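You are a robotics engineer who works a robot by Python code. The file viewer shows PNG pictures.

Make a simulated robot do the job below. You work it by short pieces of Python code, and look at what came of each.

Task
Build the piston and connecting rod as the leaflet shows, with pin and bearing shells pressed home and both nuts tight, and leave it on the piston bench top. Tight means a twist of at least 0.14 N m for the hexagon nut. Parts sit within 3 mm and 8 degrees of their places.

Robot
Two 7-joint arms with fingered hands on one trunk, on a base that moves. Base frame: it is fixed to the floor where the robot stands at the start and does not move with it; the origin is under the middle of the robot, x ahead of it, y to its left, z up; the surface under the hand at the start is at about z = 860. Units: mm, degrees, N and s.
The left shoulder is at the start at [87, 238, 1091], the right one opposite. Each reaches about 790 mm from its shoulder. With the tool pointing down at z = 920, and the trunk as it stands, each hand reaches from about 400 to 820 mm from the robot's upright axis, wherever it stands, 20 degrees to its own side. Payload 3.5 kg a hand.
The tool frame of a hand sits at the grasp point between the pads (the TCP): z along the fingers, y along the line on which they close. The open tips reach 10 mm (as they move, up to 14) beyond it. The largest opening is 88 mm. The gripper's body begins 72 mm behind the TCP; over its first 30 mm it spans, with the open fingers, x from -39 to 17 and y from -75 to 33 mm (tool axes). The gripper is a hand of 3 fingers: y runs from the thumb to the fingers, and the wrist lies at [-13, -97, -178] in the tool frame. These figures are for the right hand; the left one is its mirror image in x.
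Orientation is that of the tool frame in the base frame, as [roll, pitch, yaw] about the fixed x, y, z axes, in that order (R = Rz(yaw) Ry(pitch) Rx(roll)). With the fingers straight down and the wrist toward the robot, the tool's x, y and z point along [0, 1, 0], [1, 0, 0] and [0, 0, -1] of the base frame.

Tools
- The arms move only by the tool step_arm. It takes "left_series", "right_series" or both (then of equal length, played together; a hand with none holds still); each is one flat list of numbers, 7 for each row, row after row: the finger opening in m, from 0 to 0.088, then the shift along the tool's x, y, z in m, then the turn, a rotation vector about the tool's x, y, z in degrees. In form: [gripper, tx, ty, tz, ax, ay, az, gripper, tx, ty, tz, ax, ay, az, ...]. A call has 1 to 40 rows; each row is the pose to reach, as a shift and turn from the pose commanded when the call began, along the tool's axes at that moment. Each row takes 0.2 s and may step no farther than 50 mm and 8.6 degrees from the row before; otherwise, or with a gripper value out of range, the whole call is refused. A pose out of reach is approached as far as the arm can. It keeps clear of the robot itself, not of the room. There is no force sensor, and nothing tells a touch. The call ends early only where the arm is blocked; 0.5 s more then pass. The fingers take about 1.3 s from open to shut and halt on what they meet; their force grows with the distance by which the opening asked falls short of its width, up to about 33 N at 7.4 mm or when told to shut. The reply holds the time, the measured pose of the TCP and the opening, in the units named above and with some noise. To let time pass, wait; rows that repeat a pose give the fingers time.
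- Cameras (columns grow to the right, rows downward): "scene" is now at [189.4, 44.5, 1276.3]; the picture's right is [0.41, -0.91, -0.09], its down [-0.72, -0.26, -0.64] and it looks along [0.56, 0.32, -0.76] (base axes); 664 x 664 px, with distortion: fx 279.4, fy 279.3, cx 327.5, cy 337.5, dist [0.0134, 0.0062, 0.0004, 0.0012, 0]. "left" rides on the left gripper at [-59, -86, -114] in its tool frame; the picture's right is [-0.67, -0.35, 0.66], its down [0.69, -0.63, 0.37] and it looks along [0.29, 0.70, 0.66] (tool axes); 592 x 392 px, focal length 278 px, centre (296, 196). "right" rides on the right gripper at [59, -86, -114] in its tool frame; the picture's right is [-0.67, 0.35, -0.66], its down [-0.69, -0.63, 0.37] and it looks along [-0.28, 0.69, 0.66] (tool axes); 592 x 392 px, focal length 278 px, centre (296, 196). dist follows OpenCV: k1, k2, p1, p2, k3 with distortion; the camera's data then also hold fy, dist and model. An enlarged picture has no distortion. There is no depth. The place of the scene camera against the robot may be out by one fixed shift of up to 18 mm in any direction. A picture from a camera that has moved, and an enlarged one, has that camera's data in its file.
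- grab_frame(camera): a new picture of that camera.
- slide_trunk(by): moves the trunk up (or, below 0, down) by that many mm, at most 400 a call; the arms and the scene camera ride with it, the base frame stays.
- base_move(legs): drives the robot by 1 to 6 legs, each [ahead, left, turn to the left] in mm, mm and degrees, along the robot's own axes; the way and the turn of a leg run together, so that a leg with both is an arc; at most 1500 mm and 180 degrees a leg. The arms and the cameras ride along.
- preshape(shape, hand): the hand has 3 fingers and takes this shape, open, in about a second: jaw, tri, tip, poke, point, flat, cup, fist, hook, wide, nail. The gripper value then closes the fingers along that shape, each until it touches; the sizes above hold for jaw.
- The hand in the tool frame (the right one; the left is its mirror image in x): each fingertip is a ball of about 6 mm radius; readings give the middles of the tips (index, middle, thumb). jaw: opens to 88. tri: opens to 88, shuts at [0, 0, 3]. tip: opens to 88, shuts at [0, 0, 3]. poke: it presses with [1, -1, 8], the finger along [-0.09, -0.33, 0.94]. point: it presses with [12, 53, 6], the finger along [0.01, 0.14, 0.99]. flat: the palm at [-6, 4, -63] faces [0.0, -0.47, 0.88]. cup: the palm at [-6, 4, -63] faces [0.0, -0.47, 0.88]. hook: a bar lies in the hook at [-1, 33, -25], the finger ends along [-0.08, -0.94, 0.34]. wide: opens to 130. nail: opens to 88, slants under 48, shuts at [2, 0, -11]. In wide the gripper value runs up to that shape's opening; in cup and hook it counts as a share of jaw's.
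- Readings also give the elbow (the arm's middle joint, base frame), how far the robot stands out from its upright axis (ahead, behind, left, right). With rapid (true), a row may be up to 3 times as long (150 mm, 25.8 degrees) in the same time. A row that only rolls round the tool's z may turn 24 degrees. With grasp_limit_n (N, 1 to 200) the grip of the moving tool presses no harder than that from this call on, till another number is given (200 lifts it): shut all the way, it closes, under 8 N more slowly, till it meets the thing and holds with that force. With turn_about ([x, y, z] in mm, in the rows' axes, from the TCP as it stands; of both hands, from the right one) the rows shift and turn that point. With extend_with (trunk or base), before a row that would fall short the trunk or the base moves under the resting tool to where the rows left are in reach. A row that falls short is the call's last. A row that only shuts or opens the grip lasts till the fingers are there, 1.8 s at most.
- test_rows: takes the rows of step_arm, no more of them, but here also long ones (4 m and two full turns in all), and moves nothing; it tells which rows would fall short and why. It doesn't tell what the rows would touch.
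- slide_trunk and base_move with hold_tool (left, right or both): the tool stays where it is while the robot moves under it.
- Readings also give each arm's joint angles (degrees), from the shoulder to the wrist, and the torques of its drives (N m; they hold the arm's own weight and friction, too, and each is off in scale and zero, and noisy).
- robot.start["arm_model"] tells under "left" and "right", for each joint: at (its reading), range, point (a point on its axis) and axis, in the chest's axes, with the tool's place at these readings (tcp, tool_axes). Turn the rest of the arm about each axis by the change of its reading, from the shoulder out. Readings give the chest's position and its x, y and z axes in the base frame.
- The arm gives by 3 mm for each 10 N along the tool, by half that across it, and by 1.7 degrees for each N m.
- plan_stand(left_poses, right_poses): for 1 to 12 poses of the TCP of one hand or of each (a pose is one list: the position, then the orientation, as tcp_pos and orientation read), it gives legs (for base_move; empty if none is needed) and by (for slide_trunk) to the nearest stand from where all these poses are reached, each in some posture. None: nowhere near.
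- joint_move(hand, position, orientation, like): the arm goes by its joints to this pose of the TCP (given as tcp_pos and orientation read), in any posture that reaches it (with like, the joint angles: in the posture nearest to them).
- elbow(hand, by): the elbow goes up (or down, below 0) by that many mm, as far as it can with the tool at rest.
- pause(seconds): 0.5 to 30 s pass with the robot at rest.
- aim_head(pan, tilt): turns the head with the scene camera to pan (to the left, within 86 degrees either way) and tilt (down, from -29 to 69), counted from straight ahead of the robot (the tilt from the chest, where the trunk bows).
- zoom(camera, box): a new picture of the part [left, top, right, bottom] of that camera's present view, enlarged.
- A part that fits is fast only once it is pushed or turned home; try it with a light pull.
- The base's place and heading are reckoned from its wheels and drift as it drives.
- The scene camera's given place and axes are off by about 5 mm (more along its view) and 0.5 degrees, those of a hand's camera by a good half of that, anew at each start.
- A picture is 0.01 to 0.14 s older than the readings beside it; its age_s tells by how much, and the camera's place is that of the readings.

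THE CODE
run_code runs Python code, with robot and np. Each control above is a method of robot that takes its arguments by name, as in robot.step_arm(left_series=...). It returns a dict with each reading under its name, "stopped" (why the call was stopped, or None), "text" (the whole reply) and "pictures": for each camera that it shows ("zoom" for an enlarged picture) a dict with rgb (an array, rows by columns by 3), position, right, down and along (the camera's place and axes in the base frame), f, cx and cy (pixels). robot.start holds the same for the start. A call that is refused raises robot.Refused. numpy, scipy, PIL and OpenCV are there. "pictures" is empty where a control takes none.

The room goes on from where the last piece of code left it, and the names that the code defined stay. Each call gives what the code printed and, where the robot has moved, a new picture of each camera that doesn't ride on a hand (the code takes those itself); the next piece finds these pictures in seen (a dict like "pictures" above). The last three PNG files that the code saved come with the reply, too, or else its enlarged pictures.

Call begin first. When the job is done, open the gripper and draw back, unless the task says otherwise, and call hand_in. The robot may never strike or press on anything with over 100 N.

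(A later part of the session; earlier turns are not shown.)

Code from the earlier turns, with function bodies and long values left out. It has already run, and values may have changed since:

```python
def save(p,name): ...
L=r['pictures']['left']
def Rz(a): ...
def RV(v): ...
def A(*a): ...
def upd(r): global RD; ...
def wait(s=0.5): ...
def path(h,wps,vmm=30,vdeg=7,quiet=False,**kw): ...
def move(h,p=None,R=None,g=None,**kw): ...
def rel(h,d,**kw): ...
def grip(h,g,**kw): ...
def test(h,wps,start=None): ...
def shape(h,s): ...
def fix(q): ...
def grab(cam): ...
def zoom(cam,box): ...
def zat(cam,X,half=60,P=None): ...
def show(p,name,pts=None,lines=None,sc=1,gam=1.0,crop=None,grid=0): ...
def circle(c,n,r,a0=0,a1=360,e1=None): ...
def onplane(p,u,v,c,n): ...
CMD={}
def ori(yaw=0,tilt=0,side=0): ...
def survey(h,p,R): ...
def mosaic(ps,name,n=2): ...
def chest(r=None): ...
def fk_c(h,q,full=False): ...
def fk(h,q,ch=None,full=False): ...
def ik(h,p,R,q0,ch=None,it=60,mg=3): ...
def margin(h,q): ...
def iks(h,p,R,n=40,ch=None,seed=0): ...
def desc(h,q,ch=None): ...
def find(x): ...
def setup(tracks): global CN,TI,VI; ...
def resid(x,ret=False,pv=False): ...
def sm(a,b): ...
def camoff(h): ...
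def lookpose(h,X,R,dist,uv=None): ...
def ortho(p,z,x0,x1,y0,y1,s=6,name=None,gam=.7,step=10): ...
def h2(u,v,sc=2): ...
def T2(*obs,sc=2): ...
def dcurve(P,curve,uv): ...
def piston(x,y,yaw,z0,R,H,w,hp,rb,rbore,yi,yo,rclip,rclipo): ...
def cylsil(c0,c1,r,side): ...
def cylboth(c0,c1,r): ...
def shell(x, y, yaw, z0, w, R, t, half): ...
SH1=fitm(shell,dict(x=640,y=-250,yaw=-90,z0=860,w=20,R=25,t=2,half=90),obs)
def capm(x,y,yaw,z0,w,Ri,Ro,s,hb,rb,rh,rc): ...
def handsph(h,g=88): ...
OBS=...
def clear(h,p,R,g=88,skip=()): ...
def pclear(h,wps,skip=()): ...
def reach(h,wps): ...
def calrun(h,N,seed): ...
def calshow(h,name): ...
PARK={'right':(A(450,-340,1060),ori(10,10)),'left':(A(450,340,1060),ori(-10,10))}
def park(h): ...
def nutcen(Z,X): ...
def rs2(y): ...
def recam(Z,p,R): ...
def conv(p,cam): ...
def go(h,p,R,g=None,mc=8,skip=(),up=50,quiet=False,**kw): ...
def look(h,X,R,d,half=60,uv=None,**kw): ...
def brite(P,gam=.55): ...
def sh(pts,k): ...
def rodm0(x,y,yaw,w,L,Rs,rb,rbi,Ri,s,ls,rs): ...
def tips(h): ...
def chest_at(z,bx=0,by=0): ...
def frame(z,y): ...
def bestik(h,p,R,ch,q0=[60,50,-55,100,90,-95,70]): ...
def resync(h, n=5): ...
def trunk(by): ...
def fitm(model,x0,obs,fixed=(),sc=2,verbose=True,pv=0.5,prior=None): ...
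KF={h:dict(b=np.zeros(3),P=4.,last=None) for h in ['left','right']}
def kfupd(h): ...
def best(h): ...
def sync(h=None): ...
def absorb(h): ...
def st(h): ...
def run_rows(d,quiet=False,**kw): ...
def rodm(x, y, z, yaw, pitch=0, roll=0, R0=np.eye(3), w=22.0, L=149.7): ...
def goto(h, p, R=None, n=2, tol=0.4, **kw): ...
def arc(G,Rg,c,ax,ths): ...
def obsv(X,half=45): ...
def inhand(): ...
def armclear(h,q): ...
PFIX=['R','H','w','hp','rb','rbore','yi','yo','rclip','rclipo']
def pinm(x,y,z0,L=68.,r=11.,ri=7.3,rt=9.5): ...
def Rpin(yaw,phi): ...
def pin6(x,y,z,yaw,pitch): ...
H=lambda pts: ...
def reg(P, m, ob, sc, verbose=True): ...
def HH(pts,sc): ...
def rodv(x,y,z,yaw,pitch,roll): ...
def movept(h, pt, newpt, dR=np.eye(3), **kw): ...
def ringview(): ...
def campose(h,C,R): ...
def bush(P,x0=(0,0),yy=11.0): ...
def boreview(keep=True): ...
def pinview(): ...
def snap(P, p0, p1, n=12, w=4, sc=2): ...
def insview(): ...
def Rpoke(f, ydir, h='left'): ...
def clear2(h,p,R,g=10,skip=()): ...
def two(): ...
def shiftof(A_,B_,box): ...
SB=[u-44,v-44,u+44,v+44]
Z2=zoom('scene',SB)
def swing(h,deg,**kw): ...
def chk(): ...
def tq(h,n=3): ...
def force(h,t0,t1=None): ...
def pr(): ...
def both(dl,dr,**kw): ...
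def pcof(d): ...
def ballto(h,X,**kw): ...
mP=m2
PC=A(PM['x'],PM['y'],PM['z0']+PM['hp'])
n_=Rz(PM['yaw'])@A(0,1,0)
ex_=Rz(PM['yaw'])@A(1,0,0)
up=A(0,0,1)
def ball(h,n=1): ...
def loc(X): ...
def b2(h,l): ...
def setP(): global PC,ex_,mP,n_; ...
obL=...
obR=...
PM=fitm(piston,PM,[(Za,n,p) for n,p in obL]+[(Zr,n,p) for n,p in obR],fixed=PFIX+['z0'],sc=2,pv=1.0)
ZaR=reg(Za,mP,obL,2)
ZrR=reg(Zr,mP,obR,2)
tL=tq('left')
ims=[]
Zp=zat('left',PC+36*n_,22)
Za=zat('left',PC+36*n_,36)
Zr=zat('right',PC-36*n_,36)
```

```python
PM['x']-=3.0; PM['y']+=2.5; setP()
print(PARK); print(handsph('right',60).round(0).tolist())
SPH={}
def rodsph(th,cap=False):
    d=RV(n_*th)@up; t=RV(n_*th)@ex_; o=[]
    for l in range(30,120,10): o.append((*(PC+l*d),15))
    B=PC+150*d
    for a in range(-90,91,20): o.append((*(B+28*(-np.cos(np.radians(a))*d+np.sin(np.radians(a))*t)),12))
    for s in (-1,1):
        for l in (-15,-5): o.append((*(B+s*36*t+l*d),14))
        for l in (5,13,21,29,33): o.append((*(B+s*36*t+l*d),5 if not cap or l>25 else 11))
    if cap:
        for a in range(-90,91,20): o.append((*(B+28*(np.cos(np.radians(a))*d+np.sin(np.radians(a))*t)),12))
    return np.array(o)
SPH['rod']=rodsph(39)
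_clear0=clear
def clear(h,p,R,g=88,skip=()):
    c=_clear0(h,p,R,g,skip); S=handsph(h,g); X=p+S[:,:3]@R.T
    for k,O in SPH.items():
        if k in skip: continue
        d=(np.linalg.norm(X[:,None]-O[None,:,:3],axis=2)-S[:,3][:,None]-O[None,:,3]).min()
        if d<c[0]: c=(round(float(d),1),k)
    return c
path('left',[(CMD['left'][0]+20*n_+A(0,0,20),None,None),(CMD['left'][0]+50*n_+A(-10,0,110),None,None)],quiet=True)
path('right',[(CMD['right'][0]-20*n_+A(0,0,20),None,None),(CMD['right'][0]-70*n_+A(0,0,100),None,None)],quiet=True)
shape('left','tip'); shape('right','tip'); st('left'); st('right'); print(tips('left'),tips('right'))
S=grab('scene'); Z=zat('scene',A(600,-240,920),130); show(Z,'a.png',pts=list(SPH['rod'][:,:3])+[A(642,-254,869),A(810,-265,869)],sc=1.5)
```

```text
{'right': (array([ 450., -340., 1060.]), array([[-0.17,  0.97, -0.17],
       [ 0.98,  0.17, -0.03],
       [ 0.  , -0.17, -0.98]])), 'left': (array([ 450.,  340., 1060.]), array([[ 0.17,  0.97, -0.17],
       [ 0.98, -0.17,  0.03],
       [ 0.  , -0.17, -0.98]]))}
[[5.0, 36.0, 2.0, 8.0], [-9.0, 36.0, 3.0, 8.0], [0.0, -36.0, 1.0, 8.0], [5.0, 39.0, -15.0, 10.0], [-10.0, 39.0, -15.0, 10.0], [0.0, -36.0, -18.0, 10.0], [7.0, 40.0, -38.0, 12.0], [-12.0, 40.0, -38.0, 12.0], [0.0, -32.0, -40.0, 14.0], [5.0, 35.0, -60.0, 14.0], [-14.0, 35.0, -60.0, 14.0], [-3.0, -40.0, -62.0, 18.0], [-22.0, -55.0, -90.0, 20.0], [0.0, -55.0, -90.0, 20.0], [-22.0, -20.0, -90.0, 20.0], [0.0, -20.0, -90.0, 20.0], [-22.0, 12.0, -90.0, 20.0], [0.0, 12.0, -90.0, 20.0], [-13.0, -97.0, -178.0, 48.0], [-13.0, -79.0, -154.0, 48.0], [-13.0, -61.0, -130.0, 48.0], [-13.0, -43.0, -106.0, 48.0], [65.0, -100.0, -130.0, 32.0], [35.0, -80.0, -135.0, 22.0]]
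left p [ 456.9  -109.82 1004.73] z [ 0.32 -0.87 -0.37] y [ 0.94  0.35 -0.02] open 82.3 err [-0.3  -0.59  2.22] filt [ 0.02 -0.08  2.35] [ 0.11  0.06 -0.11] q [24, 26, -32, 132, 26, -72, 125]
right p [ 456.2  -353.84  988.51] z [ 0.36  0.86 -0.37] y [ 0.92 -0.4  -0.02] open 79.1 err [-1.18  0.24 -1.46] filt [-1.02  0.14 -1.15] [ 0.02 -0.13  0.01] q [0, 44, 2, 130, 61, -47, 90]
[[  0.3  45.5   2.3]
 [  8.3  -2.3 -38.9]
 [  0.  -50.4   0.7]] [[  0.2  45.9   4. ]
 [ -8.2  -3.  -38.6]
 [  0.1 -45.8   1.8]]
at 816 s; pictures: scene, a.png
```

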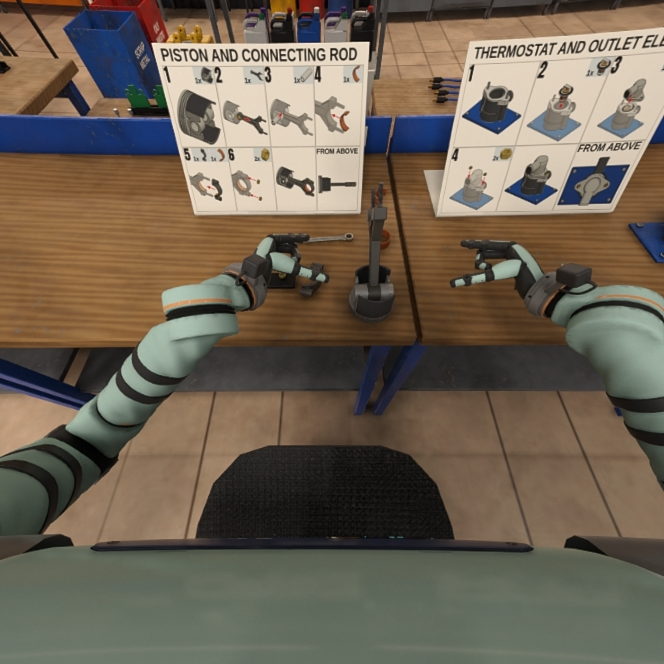

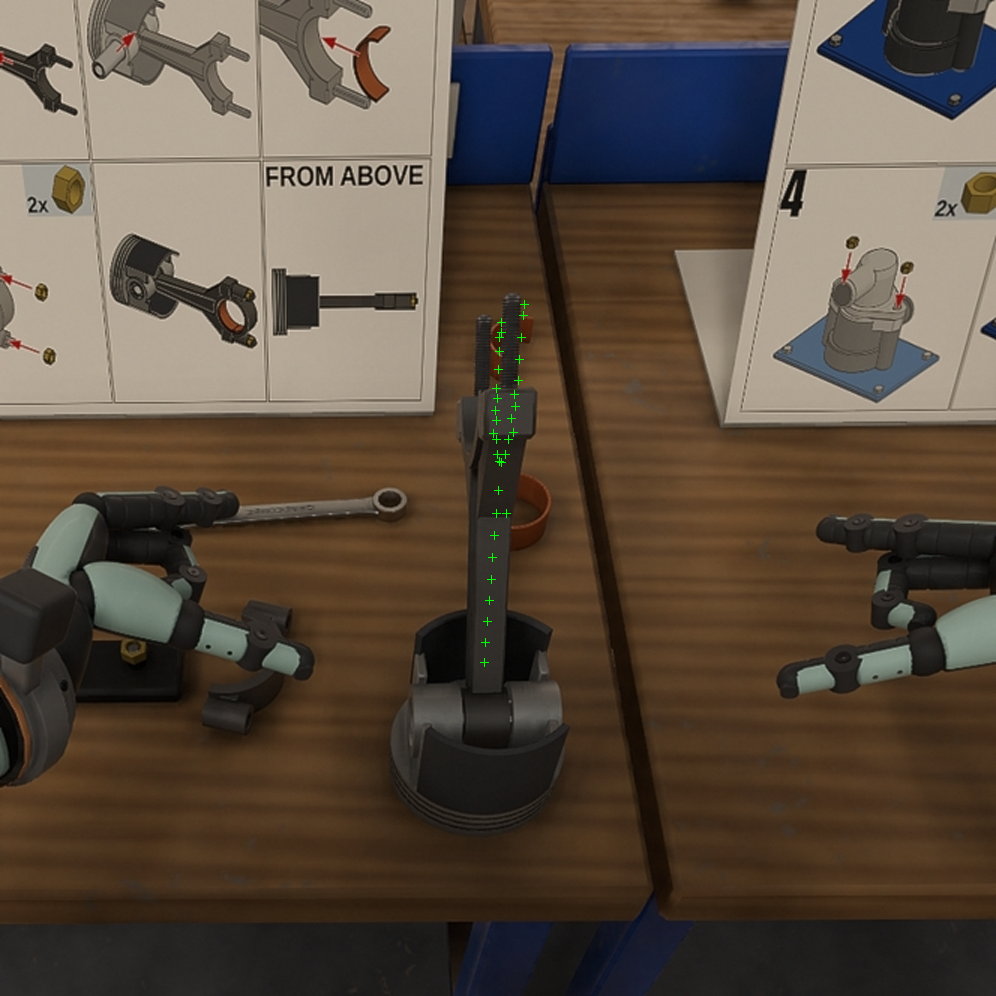

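```python
print(robot.start['arm_model']['left']['joints'] if 'joints' in robot.start['arm_model']['left'] else robot.start['arm_model']['left'].keys())
qR=np.array(RD['right_joint angles']); qL=np.array(RD['left_joint angles'])
cS=A(642,-253.5,869); eS=Rz(-98.5)@A(1,0,0); tS=np.cross(up,eS)
Rg=frame(-up*np.cos(np.radians(45))-eS*np.sin(np.radians(45)),tS)
pg=cS+5*eS+A(0,0,1)-Rg@A(0,0,3)
print(clear('right',pg,Rg,62,skip=('sh1',)))
r=ik('right',pg,Rg,qR); print(r)
print(test('right',[(pg-60*Rg[:,2],Rg,62),(pg,Rg,62)]))
s=iks('right',pg,Rg); print(s[:3])
for x in s[:6]:
    try: print(desc('right',x))
    except Exception as e: print(e); break
```

```text
dict_keys(['at', 'range', 'point', 'axis', 'slides', 'tcp', 'tool_axes'])
(-4.4, 'table')
(array([ 45.05,  34.39, -31.12,  74.37,  68.43, -45.25,  59.57]), True)
every row is in reach
right fingertips at the last pose, as now bent (base frame): [[703.0, 95.0, 870.0], [656.0, 57.0, 893.0], [608.0, 90.0, 870.0]]
[array([ 69.59,  50.45, -81.78,  75.31,  63.96, -13.88,  87.89]), array([ 78.53,  50.51, -97.39,  75.31,  33.66,  -6.38, 124.73]), array([  55.25,   45.17,  -55.27,   74.87, -123.87,   29.42, -125.22])]
q [70, 50, -82, 75, 64, -14, 88] mg 65 elbow [307, -526, 1106] wrist [525, -379, 989]
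q [79, 51, -97, 75, 34, -6, 125] mg 47 elbow [321, -516, 1138] wrist [525, -379, 989]
q [55, 45, -55, 75, -124, 29, -125] mg 40 elbow [283, -523, 1045] wrist [525, -379, 989]
q [50, 41, -45, 75, -128, 36, -134] mg 36 elbow [273, -514, 1020] wrist [525, -380, 989]
q [40, 13, 1, 74, 59, -66, 45] mg 36 elbow [244, -409, 938] wrist [525, -379, 989]
q [47, 37, -37, 74, -132, 41, -140] mg 32 elbow [266, -503, 1001] wrist [525, -379, 989]
at 816 s; pictures: scene
```

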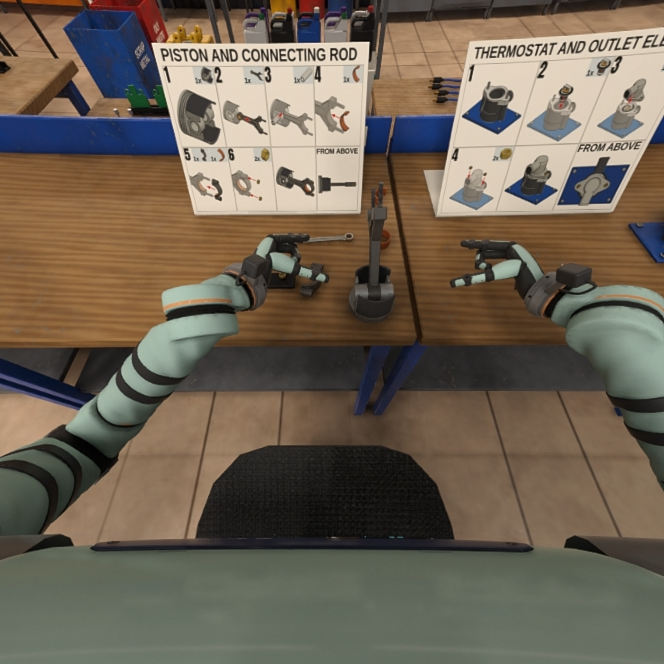

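```python
rng=robot.start['arm_model']['left']['range']; print(rng, robot.start['arm_model']['right']['range'])
def marg(h,q):
    r=np.array(robot.start['arm_model'][h]['range']); return float(np.minimum(q-r[:,0],r[:,1]-q).min())
S0=np.array([eS,tS,up]).T; Srel=Rg.T@S0
out=[]
for X in [A(430,-70,1060),A(470,-60,1060),A(400,-100,1100),A(430,-70,1000)]:
  for yaw in (-15,0,15,30,45):
    for be in (-15,0,20,40):
      for sg in (1,-1):
        e=Rz(yaw)@A(0,-np.cos(np.radians(be)),-np.sin(np.radians(be))); t=Rz(yaw)@A(1,0,0); a=np.cross(e,t)
        Sx=np.array([e,t,a]).T; RR=Sx@Srel.T; RL=frame(e,sg*a)
        q1,o1=ik('right',X+5*e,RR,qR); q2,o2=ik('left',X+21*e,RL,qL)
        if o1 and o2: out.append((round(min(marg('right',q1),marg('left',q2))),X.tolist(),yaw,be,sg,q1.round().tolist(),q2.round().tolist()))
out.sort(key=lambda o:-o[0])
for o in out[:8]: print(o)
for o in [o for o in out if o[4]==-out[0][4]][:4]: print(o)
for yaw in (-90,90):
  for z in (1028,1100):
    p=A(461,-219,z); s=iks('left',p,ori(yaw-2)); print(yaw,z,len(s),[desc('left',x) for x in s[:2]], ik('left',p,ori(yaw-2),qL))
```

```text
[[-66.0, 170.0], [-23.0, 147.0], [-147.0, 147.0], [2.0, 144.0], [-164.0, 164.0], [-164.0, 164.0], [-172.0, 172.0]] [[-66.0, 170.0], [-23.0, 147.0], [-147.0, 147.0], [2.0, 144.0], [-164.0, 164.0], [-164.0, 164.0], [-172.0, 172.0]]
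(35, [470.0, -60.0, 1060.0], 30, 0, 1, [65.0, 34.0, -40.0, 101.0, 95.0, -70.0, 71.0], [18.0, 12.0, -10.0, 103.0, -54.0, 45.0, 66.0])
(34, [470.0, -60.0, 1060.0], 15, 20, 1, [49.0, 30.0, -33.0, 110.0, 75.0, -58.0, 86.0], [36.0, 47.0, -34.0, 104.0, -25.0, 36.0, 69.0])
(34, [470.0, -60.0, 1060.0], 15, 40, 1, [41.0, 27.0, -33.0, 106.0, 83.0, -37.0, 71.0], [63.0, 67.0, -65.0, 110.0, 0.0, 22.0, 66.0])
(33, [470.0, -60.0, 1060.0], 15, 0, 1, [60.0, 31.0, -37.0, 111.0, 77.0, -79.0, 96.0], [26.0, 22.0, -16.0, 95.0, -42.0, 57.0, 62.0])
(32, [430.0, -70.0, 1060.0], 30, 0, 1, [62.0, 37.0, -40.0, 112.0, 92.0, -71.0, 79.0], [12.0, 11.0, -12.0, 112.0, -58.0, 43.0, 69.0])
(31, [470.0, -60.0, 1060.0], 0, -15, 1, [66.0, 22.0, -39.0, 113.0, 74.0, -114.0, 122.0], [32.0, 14.0, -15.0, 77.0, -41.0, 85.0, 53.0])
(30, [470.0, -60.0, 1060.0], 15, -15, 1, [69.0, 29.0, -41.0, 110.0, 80.0, -95.0, 101.0], [25.0, 7.0, -7.0, 86.0, -48.0, 73.0, 53.0])
(30, [470.0, -60.0, 1060.0], 30, 20, 1, [57.0, 33.0, -38.0, 98.0, 105.0, -55.0, 59.0], [28.0, 43.0, -30.0, 114.0, -30.0, 14.0, 77.0])
(22, [430.0, -70.0, 1000.0], -15, -15, -1, [46.0, 6.0, -38.0, 122.0, 57.0, -138.0, 135.0], [38.0, 36.0, -24.0, 99.0, 136.0, -93.0, 145.0])
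(20, [470.0, -60.0, 1060.0], -15, -15, -1, [62.0, 10.0, -35.0, 114.0, 71.0, -138.0, 141.0], [48.0, 38.0, -22.0, 92.0, 144.0, -98.0, 150.0])
(16, [430.0, -70.0, 1000.0], 0, -15, -1, [53.0, 20.0, -41.0, 122.0, 64.0, -115.0, 122.0], [29.0, 31.0, -16.0, 111.0, 118.0, -85.0, 156.0])
(11, [430.0, -70.0, 1000.0], -15, 0, -1, [37.0, 9.0, -38.0, 127.0, 41.0, -112.0, 125.0], [42.0, 35.0, -23.0, 104.0, 128.0, -104.0, 161.0])
-90 1028 16 ['q [121, 31, -110, 85, -36, 39, 121] mg 37 elbow [340, 104, 1318] wrist [477, -123, 1206]', 'q [106, 34, -88, 85, -72, 53, 137] mg 35 elbow [360, 136, 1253] wrist [477, -123, 1206]'] (array([ 96.37,  32.17, -74.43,  85.28, 125.37, -63.87,  -6.29]), True)
-90 1100 17 ['q [117, 36, -92, 83, -59, 56, 131] mg 41 elbow [343, 129, 1311] wrist [477, -123, 1278]', 'q [130, 33, -112, 83, -30, 48, 117] mg 35 elbow [318, 102, 1360] wrist [477, -123, 1278]'] (array([ 99.25,  31.99, -65.07,  82.68, 129.94, -76.43,   0.03]), True)
90 1028 7 ['q [122, -5, -106, 44, -118, 139, -82] mg 18 elbow [302, -71, 1258] wrist [445, -315, 1206]', 'q [123, -5, -107, 43, -116, 138, -81] mg 18 elbow [301, -73, 1260] wrist [445, -315, 1206]'] (array([ 114.24,  -20.  , -110.28,    5.  ,  161.  , -139.5 ,  169.  ]), False)
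90 1100 7 ['q [133, -5, -114, 39, -110, 145, -94] mg 18 elbow [280, -81, 1299] wrist [445, -315, 1278]', 'q [133, -5, -115, 39, -109, 144, -94] mg 18 elbow [279, -82, 1300] wrist [445, -315, 1278]'] (array([ 127.67,  -20.  ,  144.  ,   13.36,  -78.98, -148.77,  169.  ]), False)
at 816 s; pictures: none, as the robot has not moved
```

```python
move('right',None,None,66,quiet=True)
go('right',pg-60*Rg[:,2]+A(0,-10,10),Rg,66); wait(.6); Z1=zat('right',cS,42)
Rl=frame(A(0,.9,-.5),A(1,0,0))
Z2=look('right',cS+A(0,0,0),Rz(25)@Rg,190,42)
ms=shell(**dict(SH1,x=642,y=-253.5))
L=[ms[k] for k in ['to','ti','bo']]
show(Z1,'a.png',lines=L,sc=2,gam=.8); show(Z2,'b.png',lines=L,sc=2,gam=.8)
```

```text
right p [ 634.69 -310.62  924.05] z [ 0.1  0.7 -0.7] y [ 0.99 -0.15  0.  ] open 62.5 err [ 0.26  2.29 -0.35] filt [ 0.01  1.88 -0.5 ] [ 0.19 -0.1   0.13] q [43, 42, -25, 82, 77, -53, 60]
Traceback (most recent call last):
  File "code120", line 4, in <module>
    Z2=look('right',cS+A(0,0,0),Rz(25)@Rg,190,42)
  File "code25", line 25, in look
    p=lookpose(h,X,R,d,uv); go(h,p,R,quiet=True,**kw); wait(.6); return zat(h,X,half)
                            ~~^^^^^^^^^^^^^^^^^^^^^^^
  File "code25", line 20, in go
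    else: raise RuntimeError('no clearance %s'%(c,))
          ^^^^^^^^^^^^^^^^^^^^^^^^^^^^^^^^^^^^^^^^^^
RuntimeError: no clearance (-12.0, 'table')
at 820 s; pictures: scene, 1711_zoom.png
```

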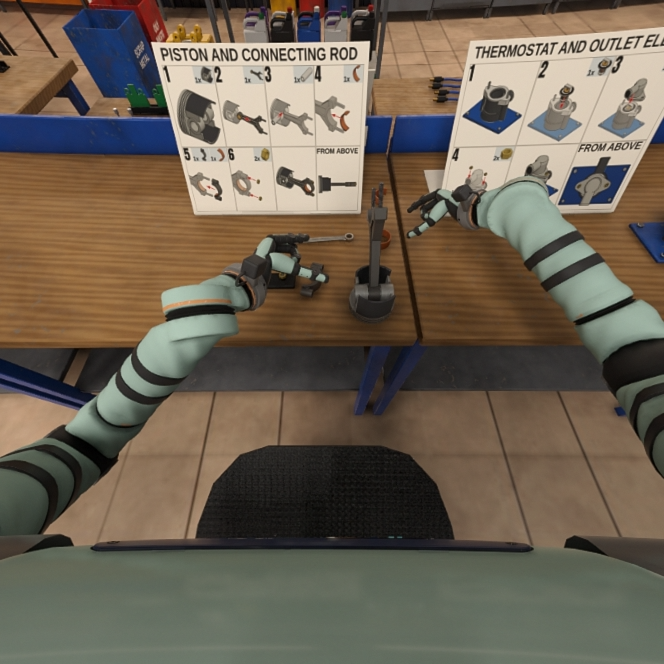

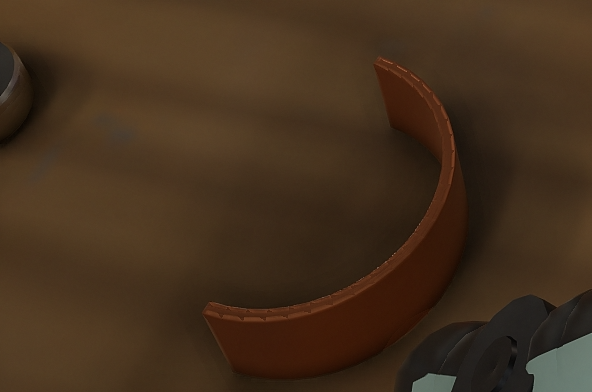

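```python
go('right',pg-25*Rg[:,2]+A(0,-28,8),Rg,66,mc=3); wait(.6); Z2=zat('right',cS,42)
ms=shell(**dict(SH1,x=642,y=-253.5))
L=[ms[k] for k in ['to','ti','bo']]
show(Z1,'a.png',lines=L,sc=2,gam=.8); show(Z2,'b.png',sc=2,gam=.8)
```

```text
right p [ 638.86 -304.93  897.04] z [ 0.11  0.7  -0.7 ] y [ 0.99 -0.15  0.  ] open 62.5 err [ 1.    0.39 -1.  ] filt [ 0.53  1.1  -0.76] [ 0.3  -0.04  0.  ] q [43, 39, -26, 78, 76, -50, 56]
at 821 s; pictures: scene, a.png, b.png
```

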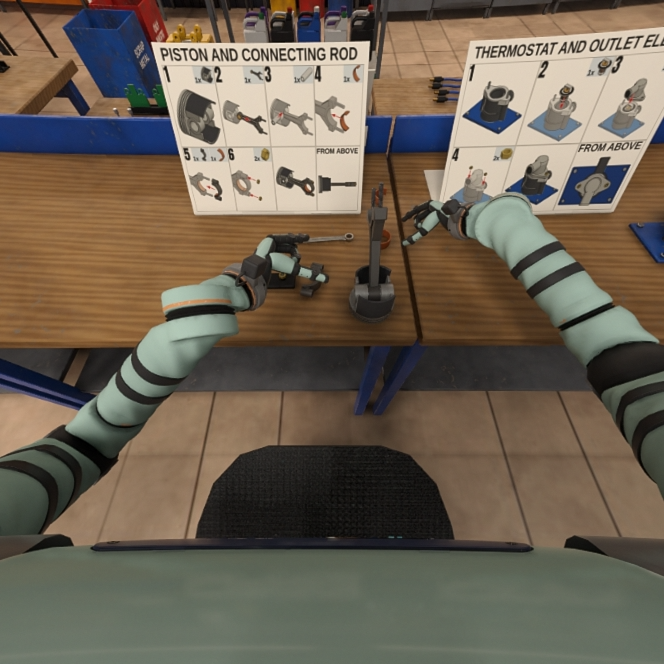

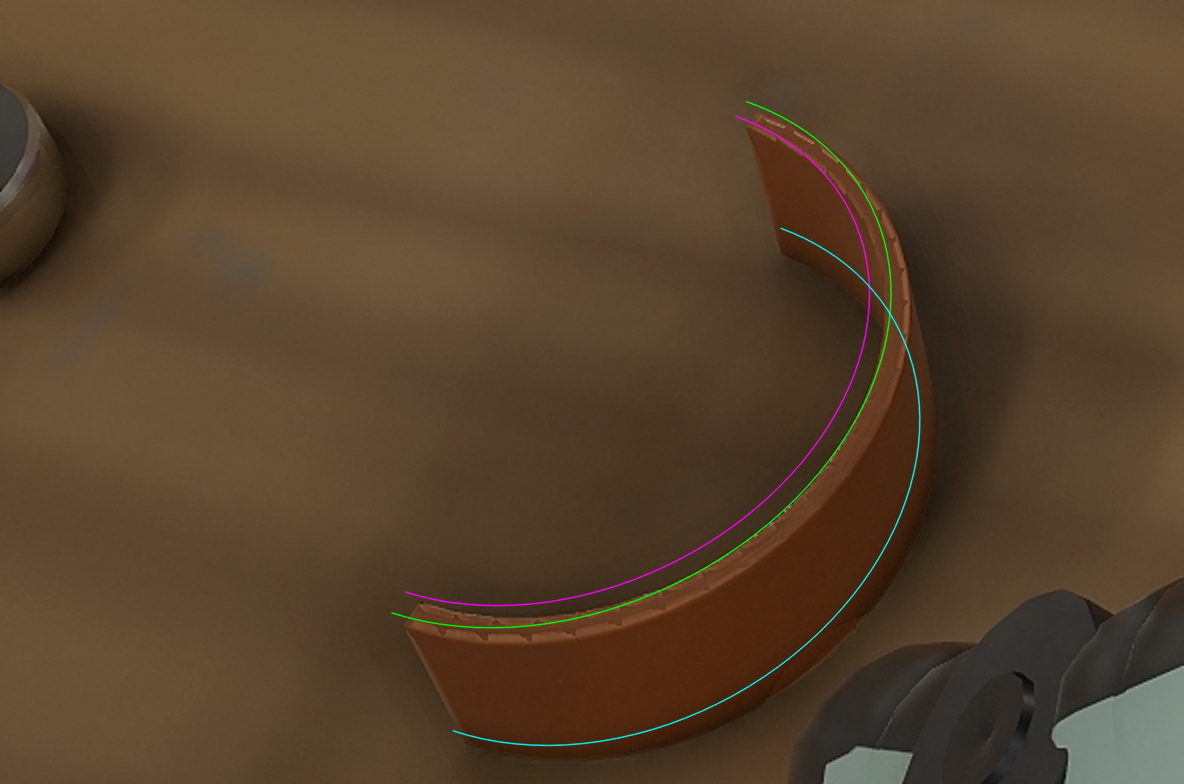

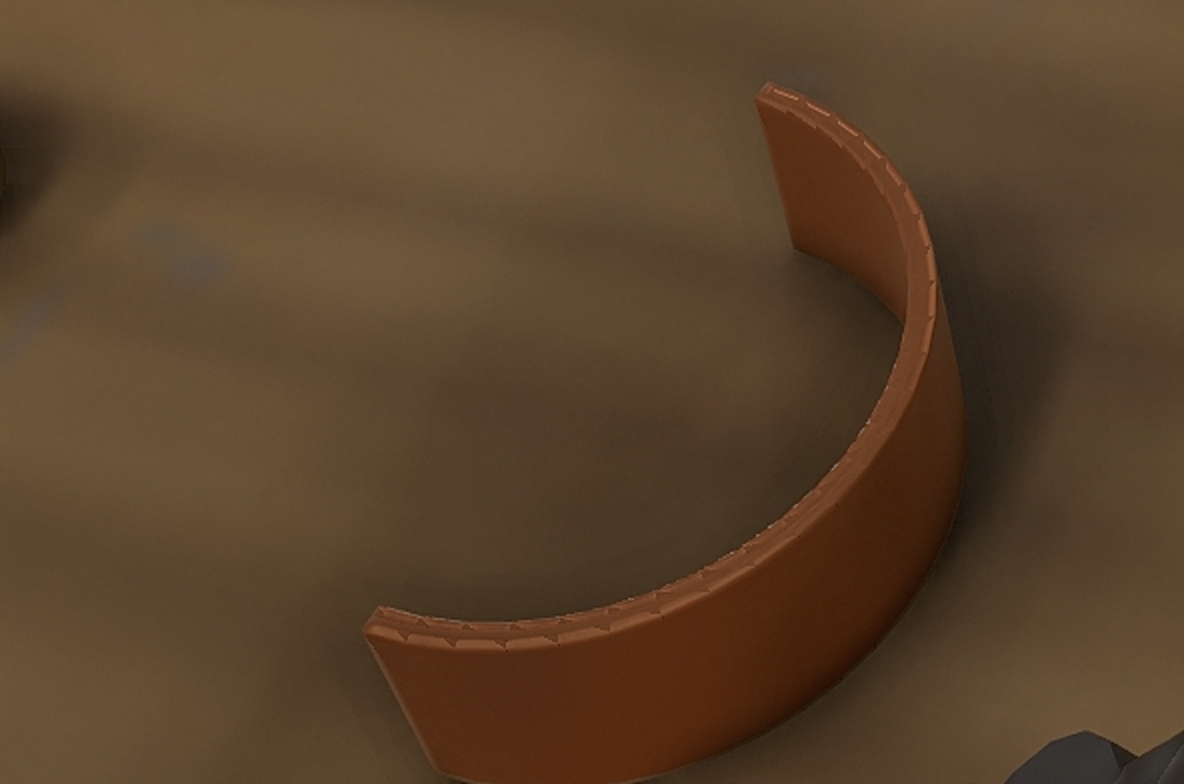

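```python
o1=[('to0',[(404,627)]),('ti0',[(418,603)]),('bo0',[(466,744)]),('to1',[(760,114)]),('ti1',[(747,129)]),('bi1',[(781,253)]),('to',[(500,645),(650,612),(800,520),(912,290),(880,195)]),('bo',[(570,758),(750,712),(900,570),(935,430)])]
o2=[('to0',[(363,632)]),('ti0',[(380,606)]),('to1',[(768,81)]),('ti1',[(755,99)]),('bi1',[(794,247)]),('bo0',[(440,773)]),('to',[(500,652),(700,597),(850,490),(937,280),(900,175)]),('bo',[(700,762),(860,660),(966,450)])]
SA=fitm(shell,dict(SH1,x=642,y=-253.5,z0=859.5),[(Z1,n,p) for n,p in o1]+[(Z2,n,p) for n,p in o2],fixed=['z0'],sc=2,pv=1.0)
cS=A(SA['x'],SA['y'],859.5+9); eS=Rz(SA['yaw'])@A(1,0,0); tS=np.cross(up,eS)
Rg=frame(-up*np.cos(np.radians(45))-eS*np.sin(np.radians(45)),tS)
pg=cS+5.5*eS+A(0,0,1.5)-Rg@A(0,0,3); print(pg,tips('right'))
path('right',[(pg-28*Rg[:,2],Rg,66),(pg-KF['right']['b'],Rg,66)],vmm=12); wait(.6); st('right')
Z3=zat('right',cS,48); ms=shell(**SA); p,R=best('right')
show(Z3,'a.png',lines=[ms[k] for k in ['to','ti','bo']],pts=[p+R@t for t in tips('right')],sc=2,gam=.8)
```

```text
x=641.70(0.82), y=-254.56(0.81), yaw=-98.39(0.12), w=17.74(0.13), R=24.85(0.12), t=1.88(0.09), half=88.45(0.25)
rms [('to0', 0.07), ('ti0', 0.13), ('bo0', 0.02), ('to1', 0.23), ('ti1', 0.12), ('bi1', 0.01), ('to', 0.33), ('bo', 0.17), ('to0', 0.02), ('ti0', 0.04), ('to1', 0.09), ('ti1', 0.04), ('bi1', 0.09), ('bo0', 0.23), ('to', 0.12), ('bo', 0.07)] views [[0.2, 0.5, -0.2], [-0.2, -0.5, -0.0]]
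[ 640.59 -262.1   872.12] [[  0.3  38.3   3.3]
 [ -8.3  -3.  -39.9]
 [  0.4 -38.3   2.7]]
right p [ 640.83 -262.01  871.6 ] z [ 0.11  0.7  -0.7 ] y [ 0.99 -0.15  0.  ] open 62.5 err [ 1.05  0.97 -1.68] filt [ 0.83  0.89 -1.18] [ 0.3  -0.04 -0.11] q [43, 33, -28, 76, 68, -47, 59]
right p [ 640.97 -262.11  871.56] z [ 0.11  0.7  -0.7 ] y [ 0.99 -0.15  0.  ] open 62.5 err [ 1.19  0.64 -1.28] filt [ 0.97  0.79 -1.22] [ 0.3  -0.04 -0.21] q [43, 33, -28, 76, 68, -47, 59]
at 823 s; pictures: scene, a.png
```

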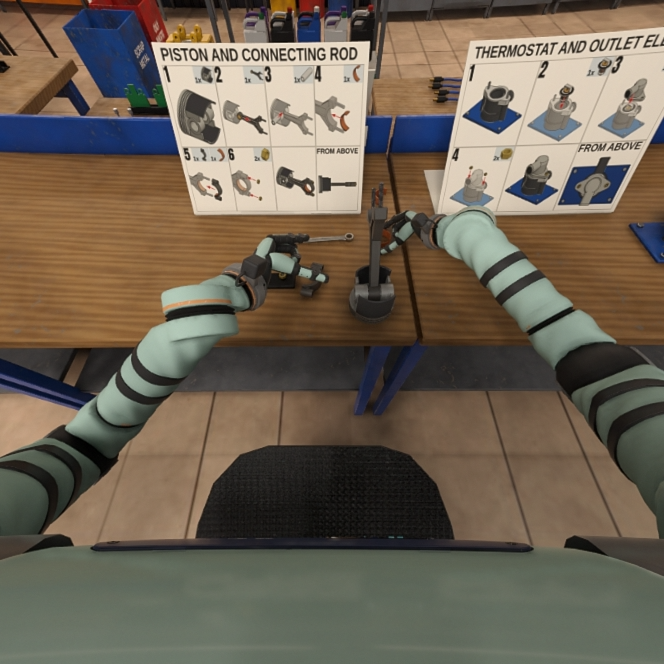

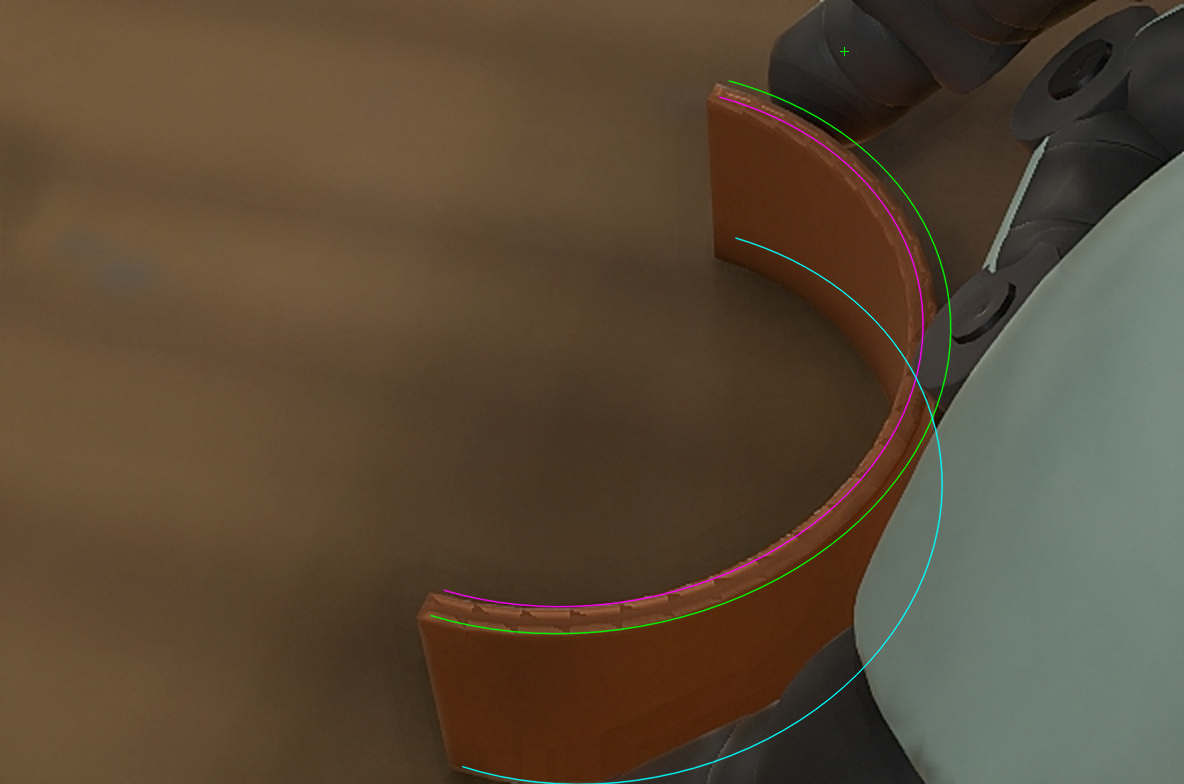

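```python
rel('right',-1.0*eS+A(0,0,.3),quiet=True)
grip('right',54,grasp_limit_n=6); grip('right',0,grasp_limit_n=6); wait(.5); print(RD['right_opening'],tips('right'))
Z3=zat('right',cS,48)
path('right',[(CMD['right'][0]+A(0,0,8),None,None),(CMD['right'][0]+A(0,-15,30),None,None)],vmm=8); wait(.6); print(RD['right_opening'],tips('right'))
p,R=best('right'); Z4=zat('right',cS+A(0,-15,30),48); mosaic([Z3,Z4],'a.png'); save(zat('scene',p,40),'b.png')
```

```text
right p [ 640.51 -261.15  871.98] z [ 0.11  0.7  -0.7 ] y [ 0.99 -0.15  0.  ] open 51.3 err [-0.8   0.7  -0.88] filt [ 0.36  0.76 -1.1 ] [ 0.3  -0.04 -0.21] q [43, 33, -28, 76, 68, -47, 59]
right p [ 640.51 -261.15  871.98] z [ 0.11  0.7  -0.7 ] y [ 0.99 -0.15  0.  ] open 42.9 err [-0.78  0.8  -0.88] filt [ 0.36  0.76 -1.1 ] [ 0.3  -0.04 -0.21] q [43, 33, -28, 76, 68, -47, 59]
42.9 [[  0.1  27.2   3.2]
 [ -8.   -3.  -46.8]
 [  0.1 -27.7   2.7]]
right p [ 640.32 -276.37  901.57] z [ 0.11  0.7  -0.7 ] y [ 0.99 -0.15  0.  ] open 42.8 err [-0.08  0.22 -2.08] filt [ 0.18  0.53 -1.51] [ 0.3  -0.04 -0.21] q [44, 37, -27, 80, 70, -51, 62]
42.8 [[  0.1  27.2   3.2]
 [ -7.2  -2.1 -49.1]
 [  0.1 -27.7   2.7]]
at 829 s; pictures: scene, a.png, b.png
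```

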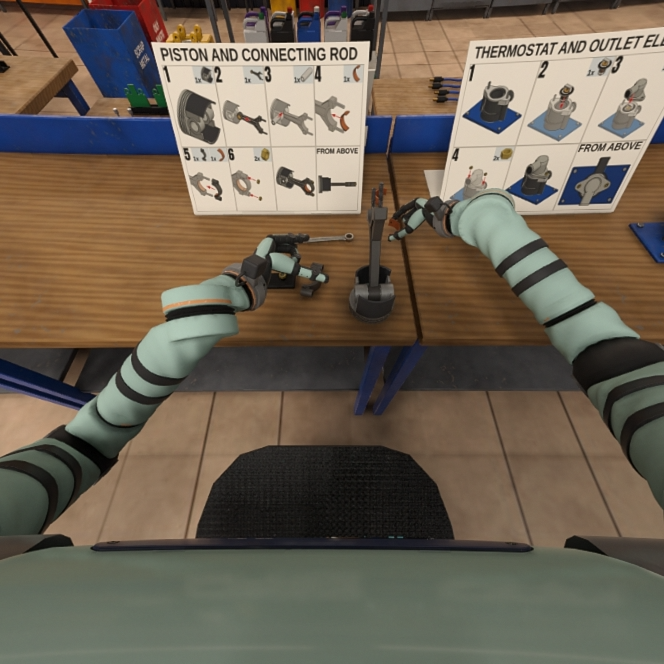

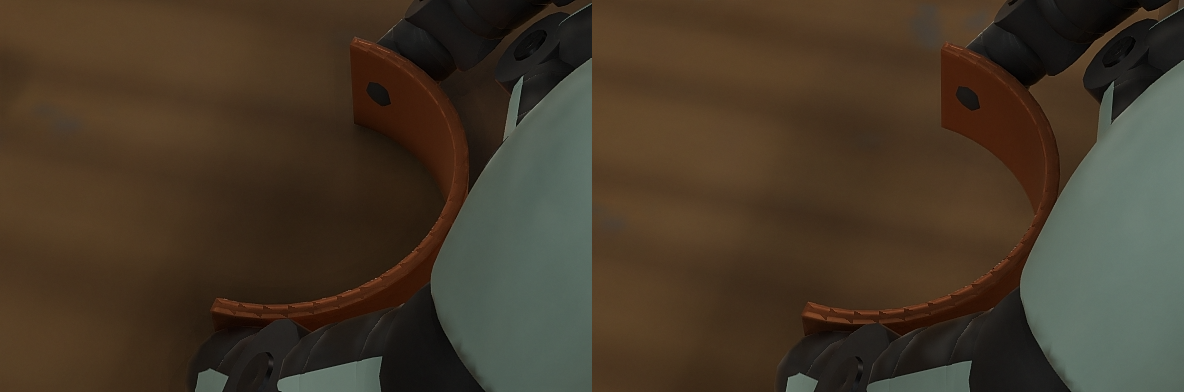

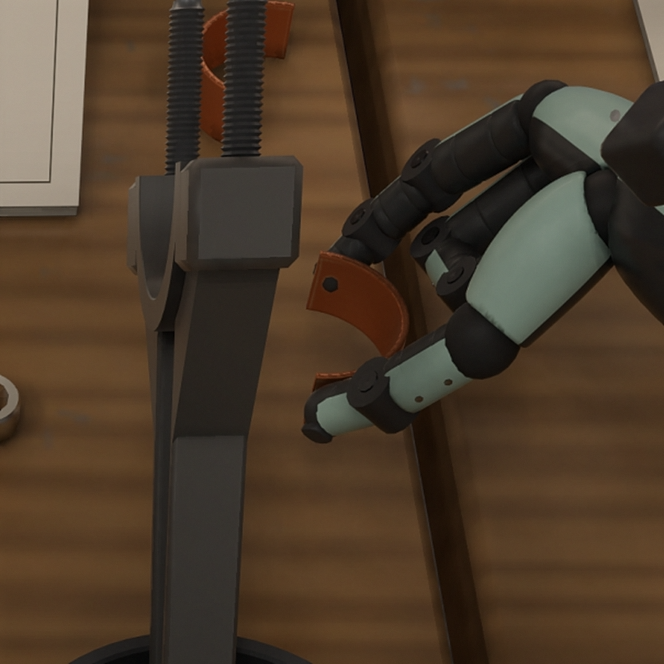

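```python
OBS.pop('sh1',None)
p,R=best('right'); Srel=R.T@np.array([eS,tS,up]).T; crel=R.T@(A(SA['x'],SA['y']+1,868.5)+A(0,-15,30)-p); print(crel)
XH=A(470,-60,1060); yw,be=15,20
eH=Rz(yw)@A(0,-np.cos(np.radians(be)),-np.sin(np.radians(be))); tH=Rz(yw)@A(1,0,0); aH=np.cross(eH,tH)
RRH=np.array([eH,tH,aH]).T@Srel.T; RLH=frame(eH,aH); pRH=XH-RRH@crel; pLH=XH+21*eH
wl=[(A(470,40,1090),None,36),(pLH-110*eH,RLH,36)]
print(test('left',wl),pclear('left',wl))
wr=[(A(620,-340,1000),None,None),(A(500,-330,1120),None,None),(A(460,-180,1120),RRH,None),(pRH,RRH,None)]
print(test('right',wr),pclear('right',wr))
print([desc('left',x) for x in iks('left',pLH,RLH)[:4]])
```

```text
[3.4 0.2 7.8]
every row is in reach
left fingertips at the last pose, as now bent (base frame): [[427.0, 315.0, 1135.0], [410.0, 369.0, 1103.0], [412.0, 346.0, 1045.0]] (92.8, 'piston')
every row is in reach
right fingertips at the last pose, as now bent (base frame): [[480.0, 263.0, 1058.0], [475.0, 205.0, 1073.0], [431.0, 238.0, 1058.0]] (34.7, 'table')
['q [30, 37, -23, 104, -50, 42, 85] mg 40 elbow [200, 269, 957] wrist [436, 118, 1023]', 'q [33, 43, -29, 104, -37, 38, 77] mg 40 elbow [208, 288, 978] wrist [436, 118, 1023]', 'q [34, 44, -30, 104, -33, 37, 75] mg 40 elbow [211, 292, 983] wrist [436, 118, 1023]', 'q [37, 49, -37, 104, -18, 35, 64] mg 40 elbow [220, 307, 1007] wrist [436, 118, 1023]']
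at 829 s; pictures: scene
```

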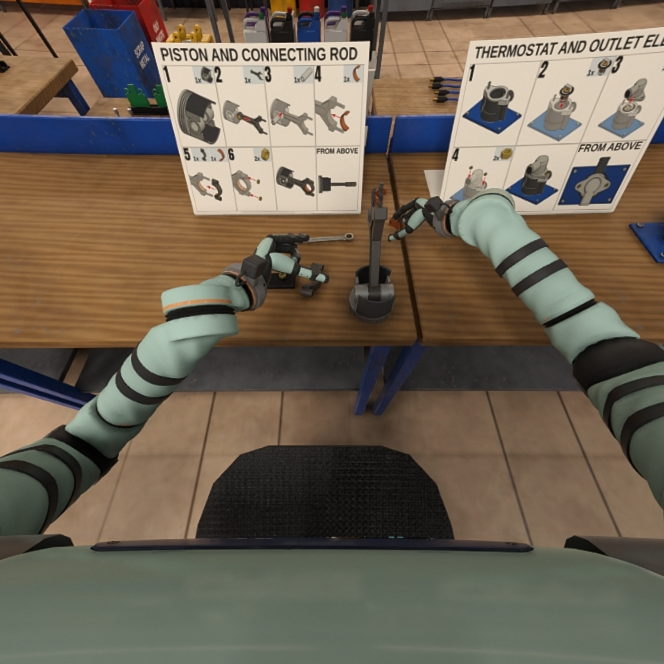

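```python
path('left',wl); path('right',wr,vmm=25); wait(.6); print(RD['right_opening'])
Za=zat('left',XH,45); Zr=zat('right',XH,45); Zs=zat('scene',XH,50)
show(Za,'a.png',sc=2,gam=.8); show(Zr,'b.png',sc=2,gam=.8); show(Zs,'c.png',sc=1.5,gam=.8)
```

```text
left p [ 449.72   21.26 1092.4 ] z [ 0.25 -0.91 -0.34] y [ 0.09 -0.33  0.94] open 36.8 err [1.7  0.62 1.86] filt [1.36 0.48 1.96] [-0.05  0.19  0.2 ] q [36, 74, -40, 111, 8, 47, 45]
right p [ 471.53  -67.95 1058.13] z [-0.23  0.88 -0.42] y [0.97 0.26 0.  ] open 42.4 err [-0.62  0.27 -2.17] filt [-0.45  0.32 -2.03] [-0.07 -0.13  0.1 ] q [48, 30, -32, 111, 76, -59, 86]
42.4
at 840 s; pictures: scene, a.png, b.png, c.png
```

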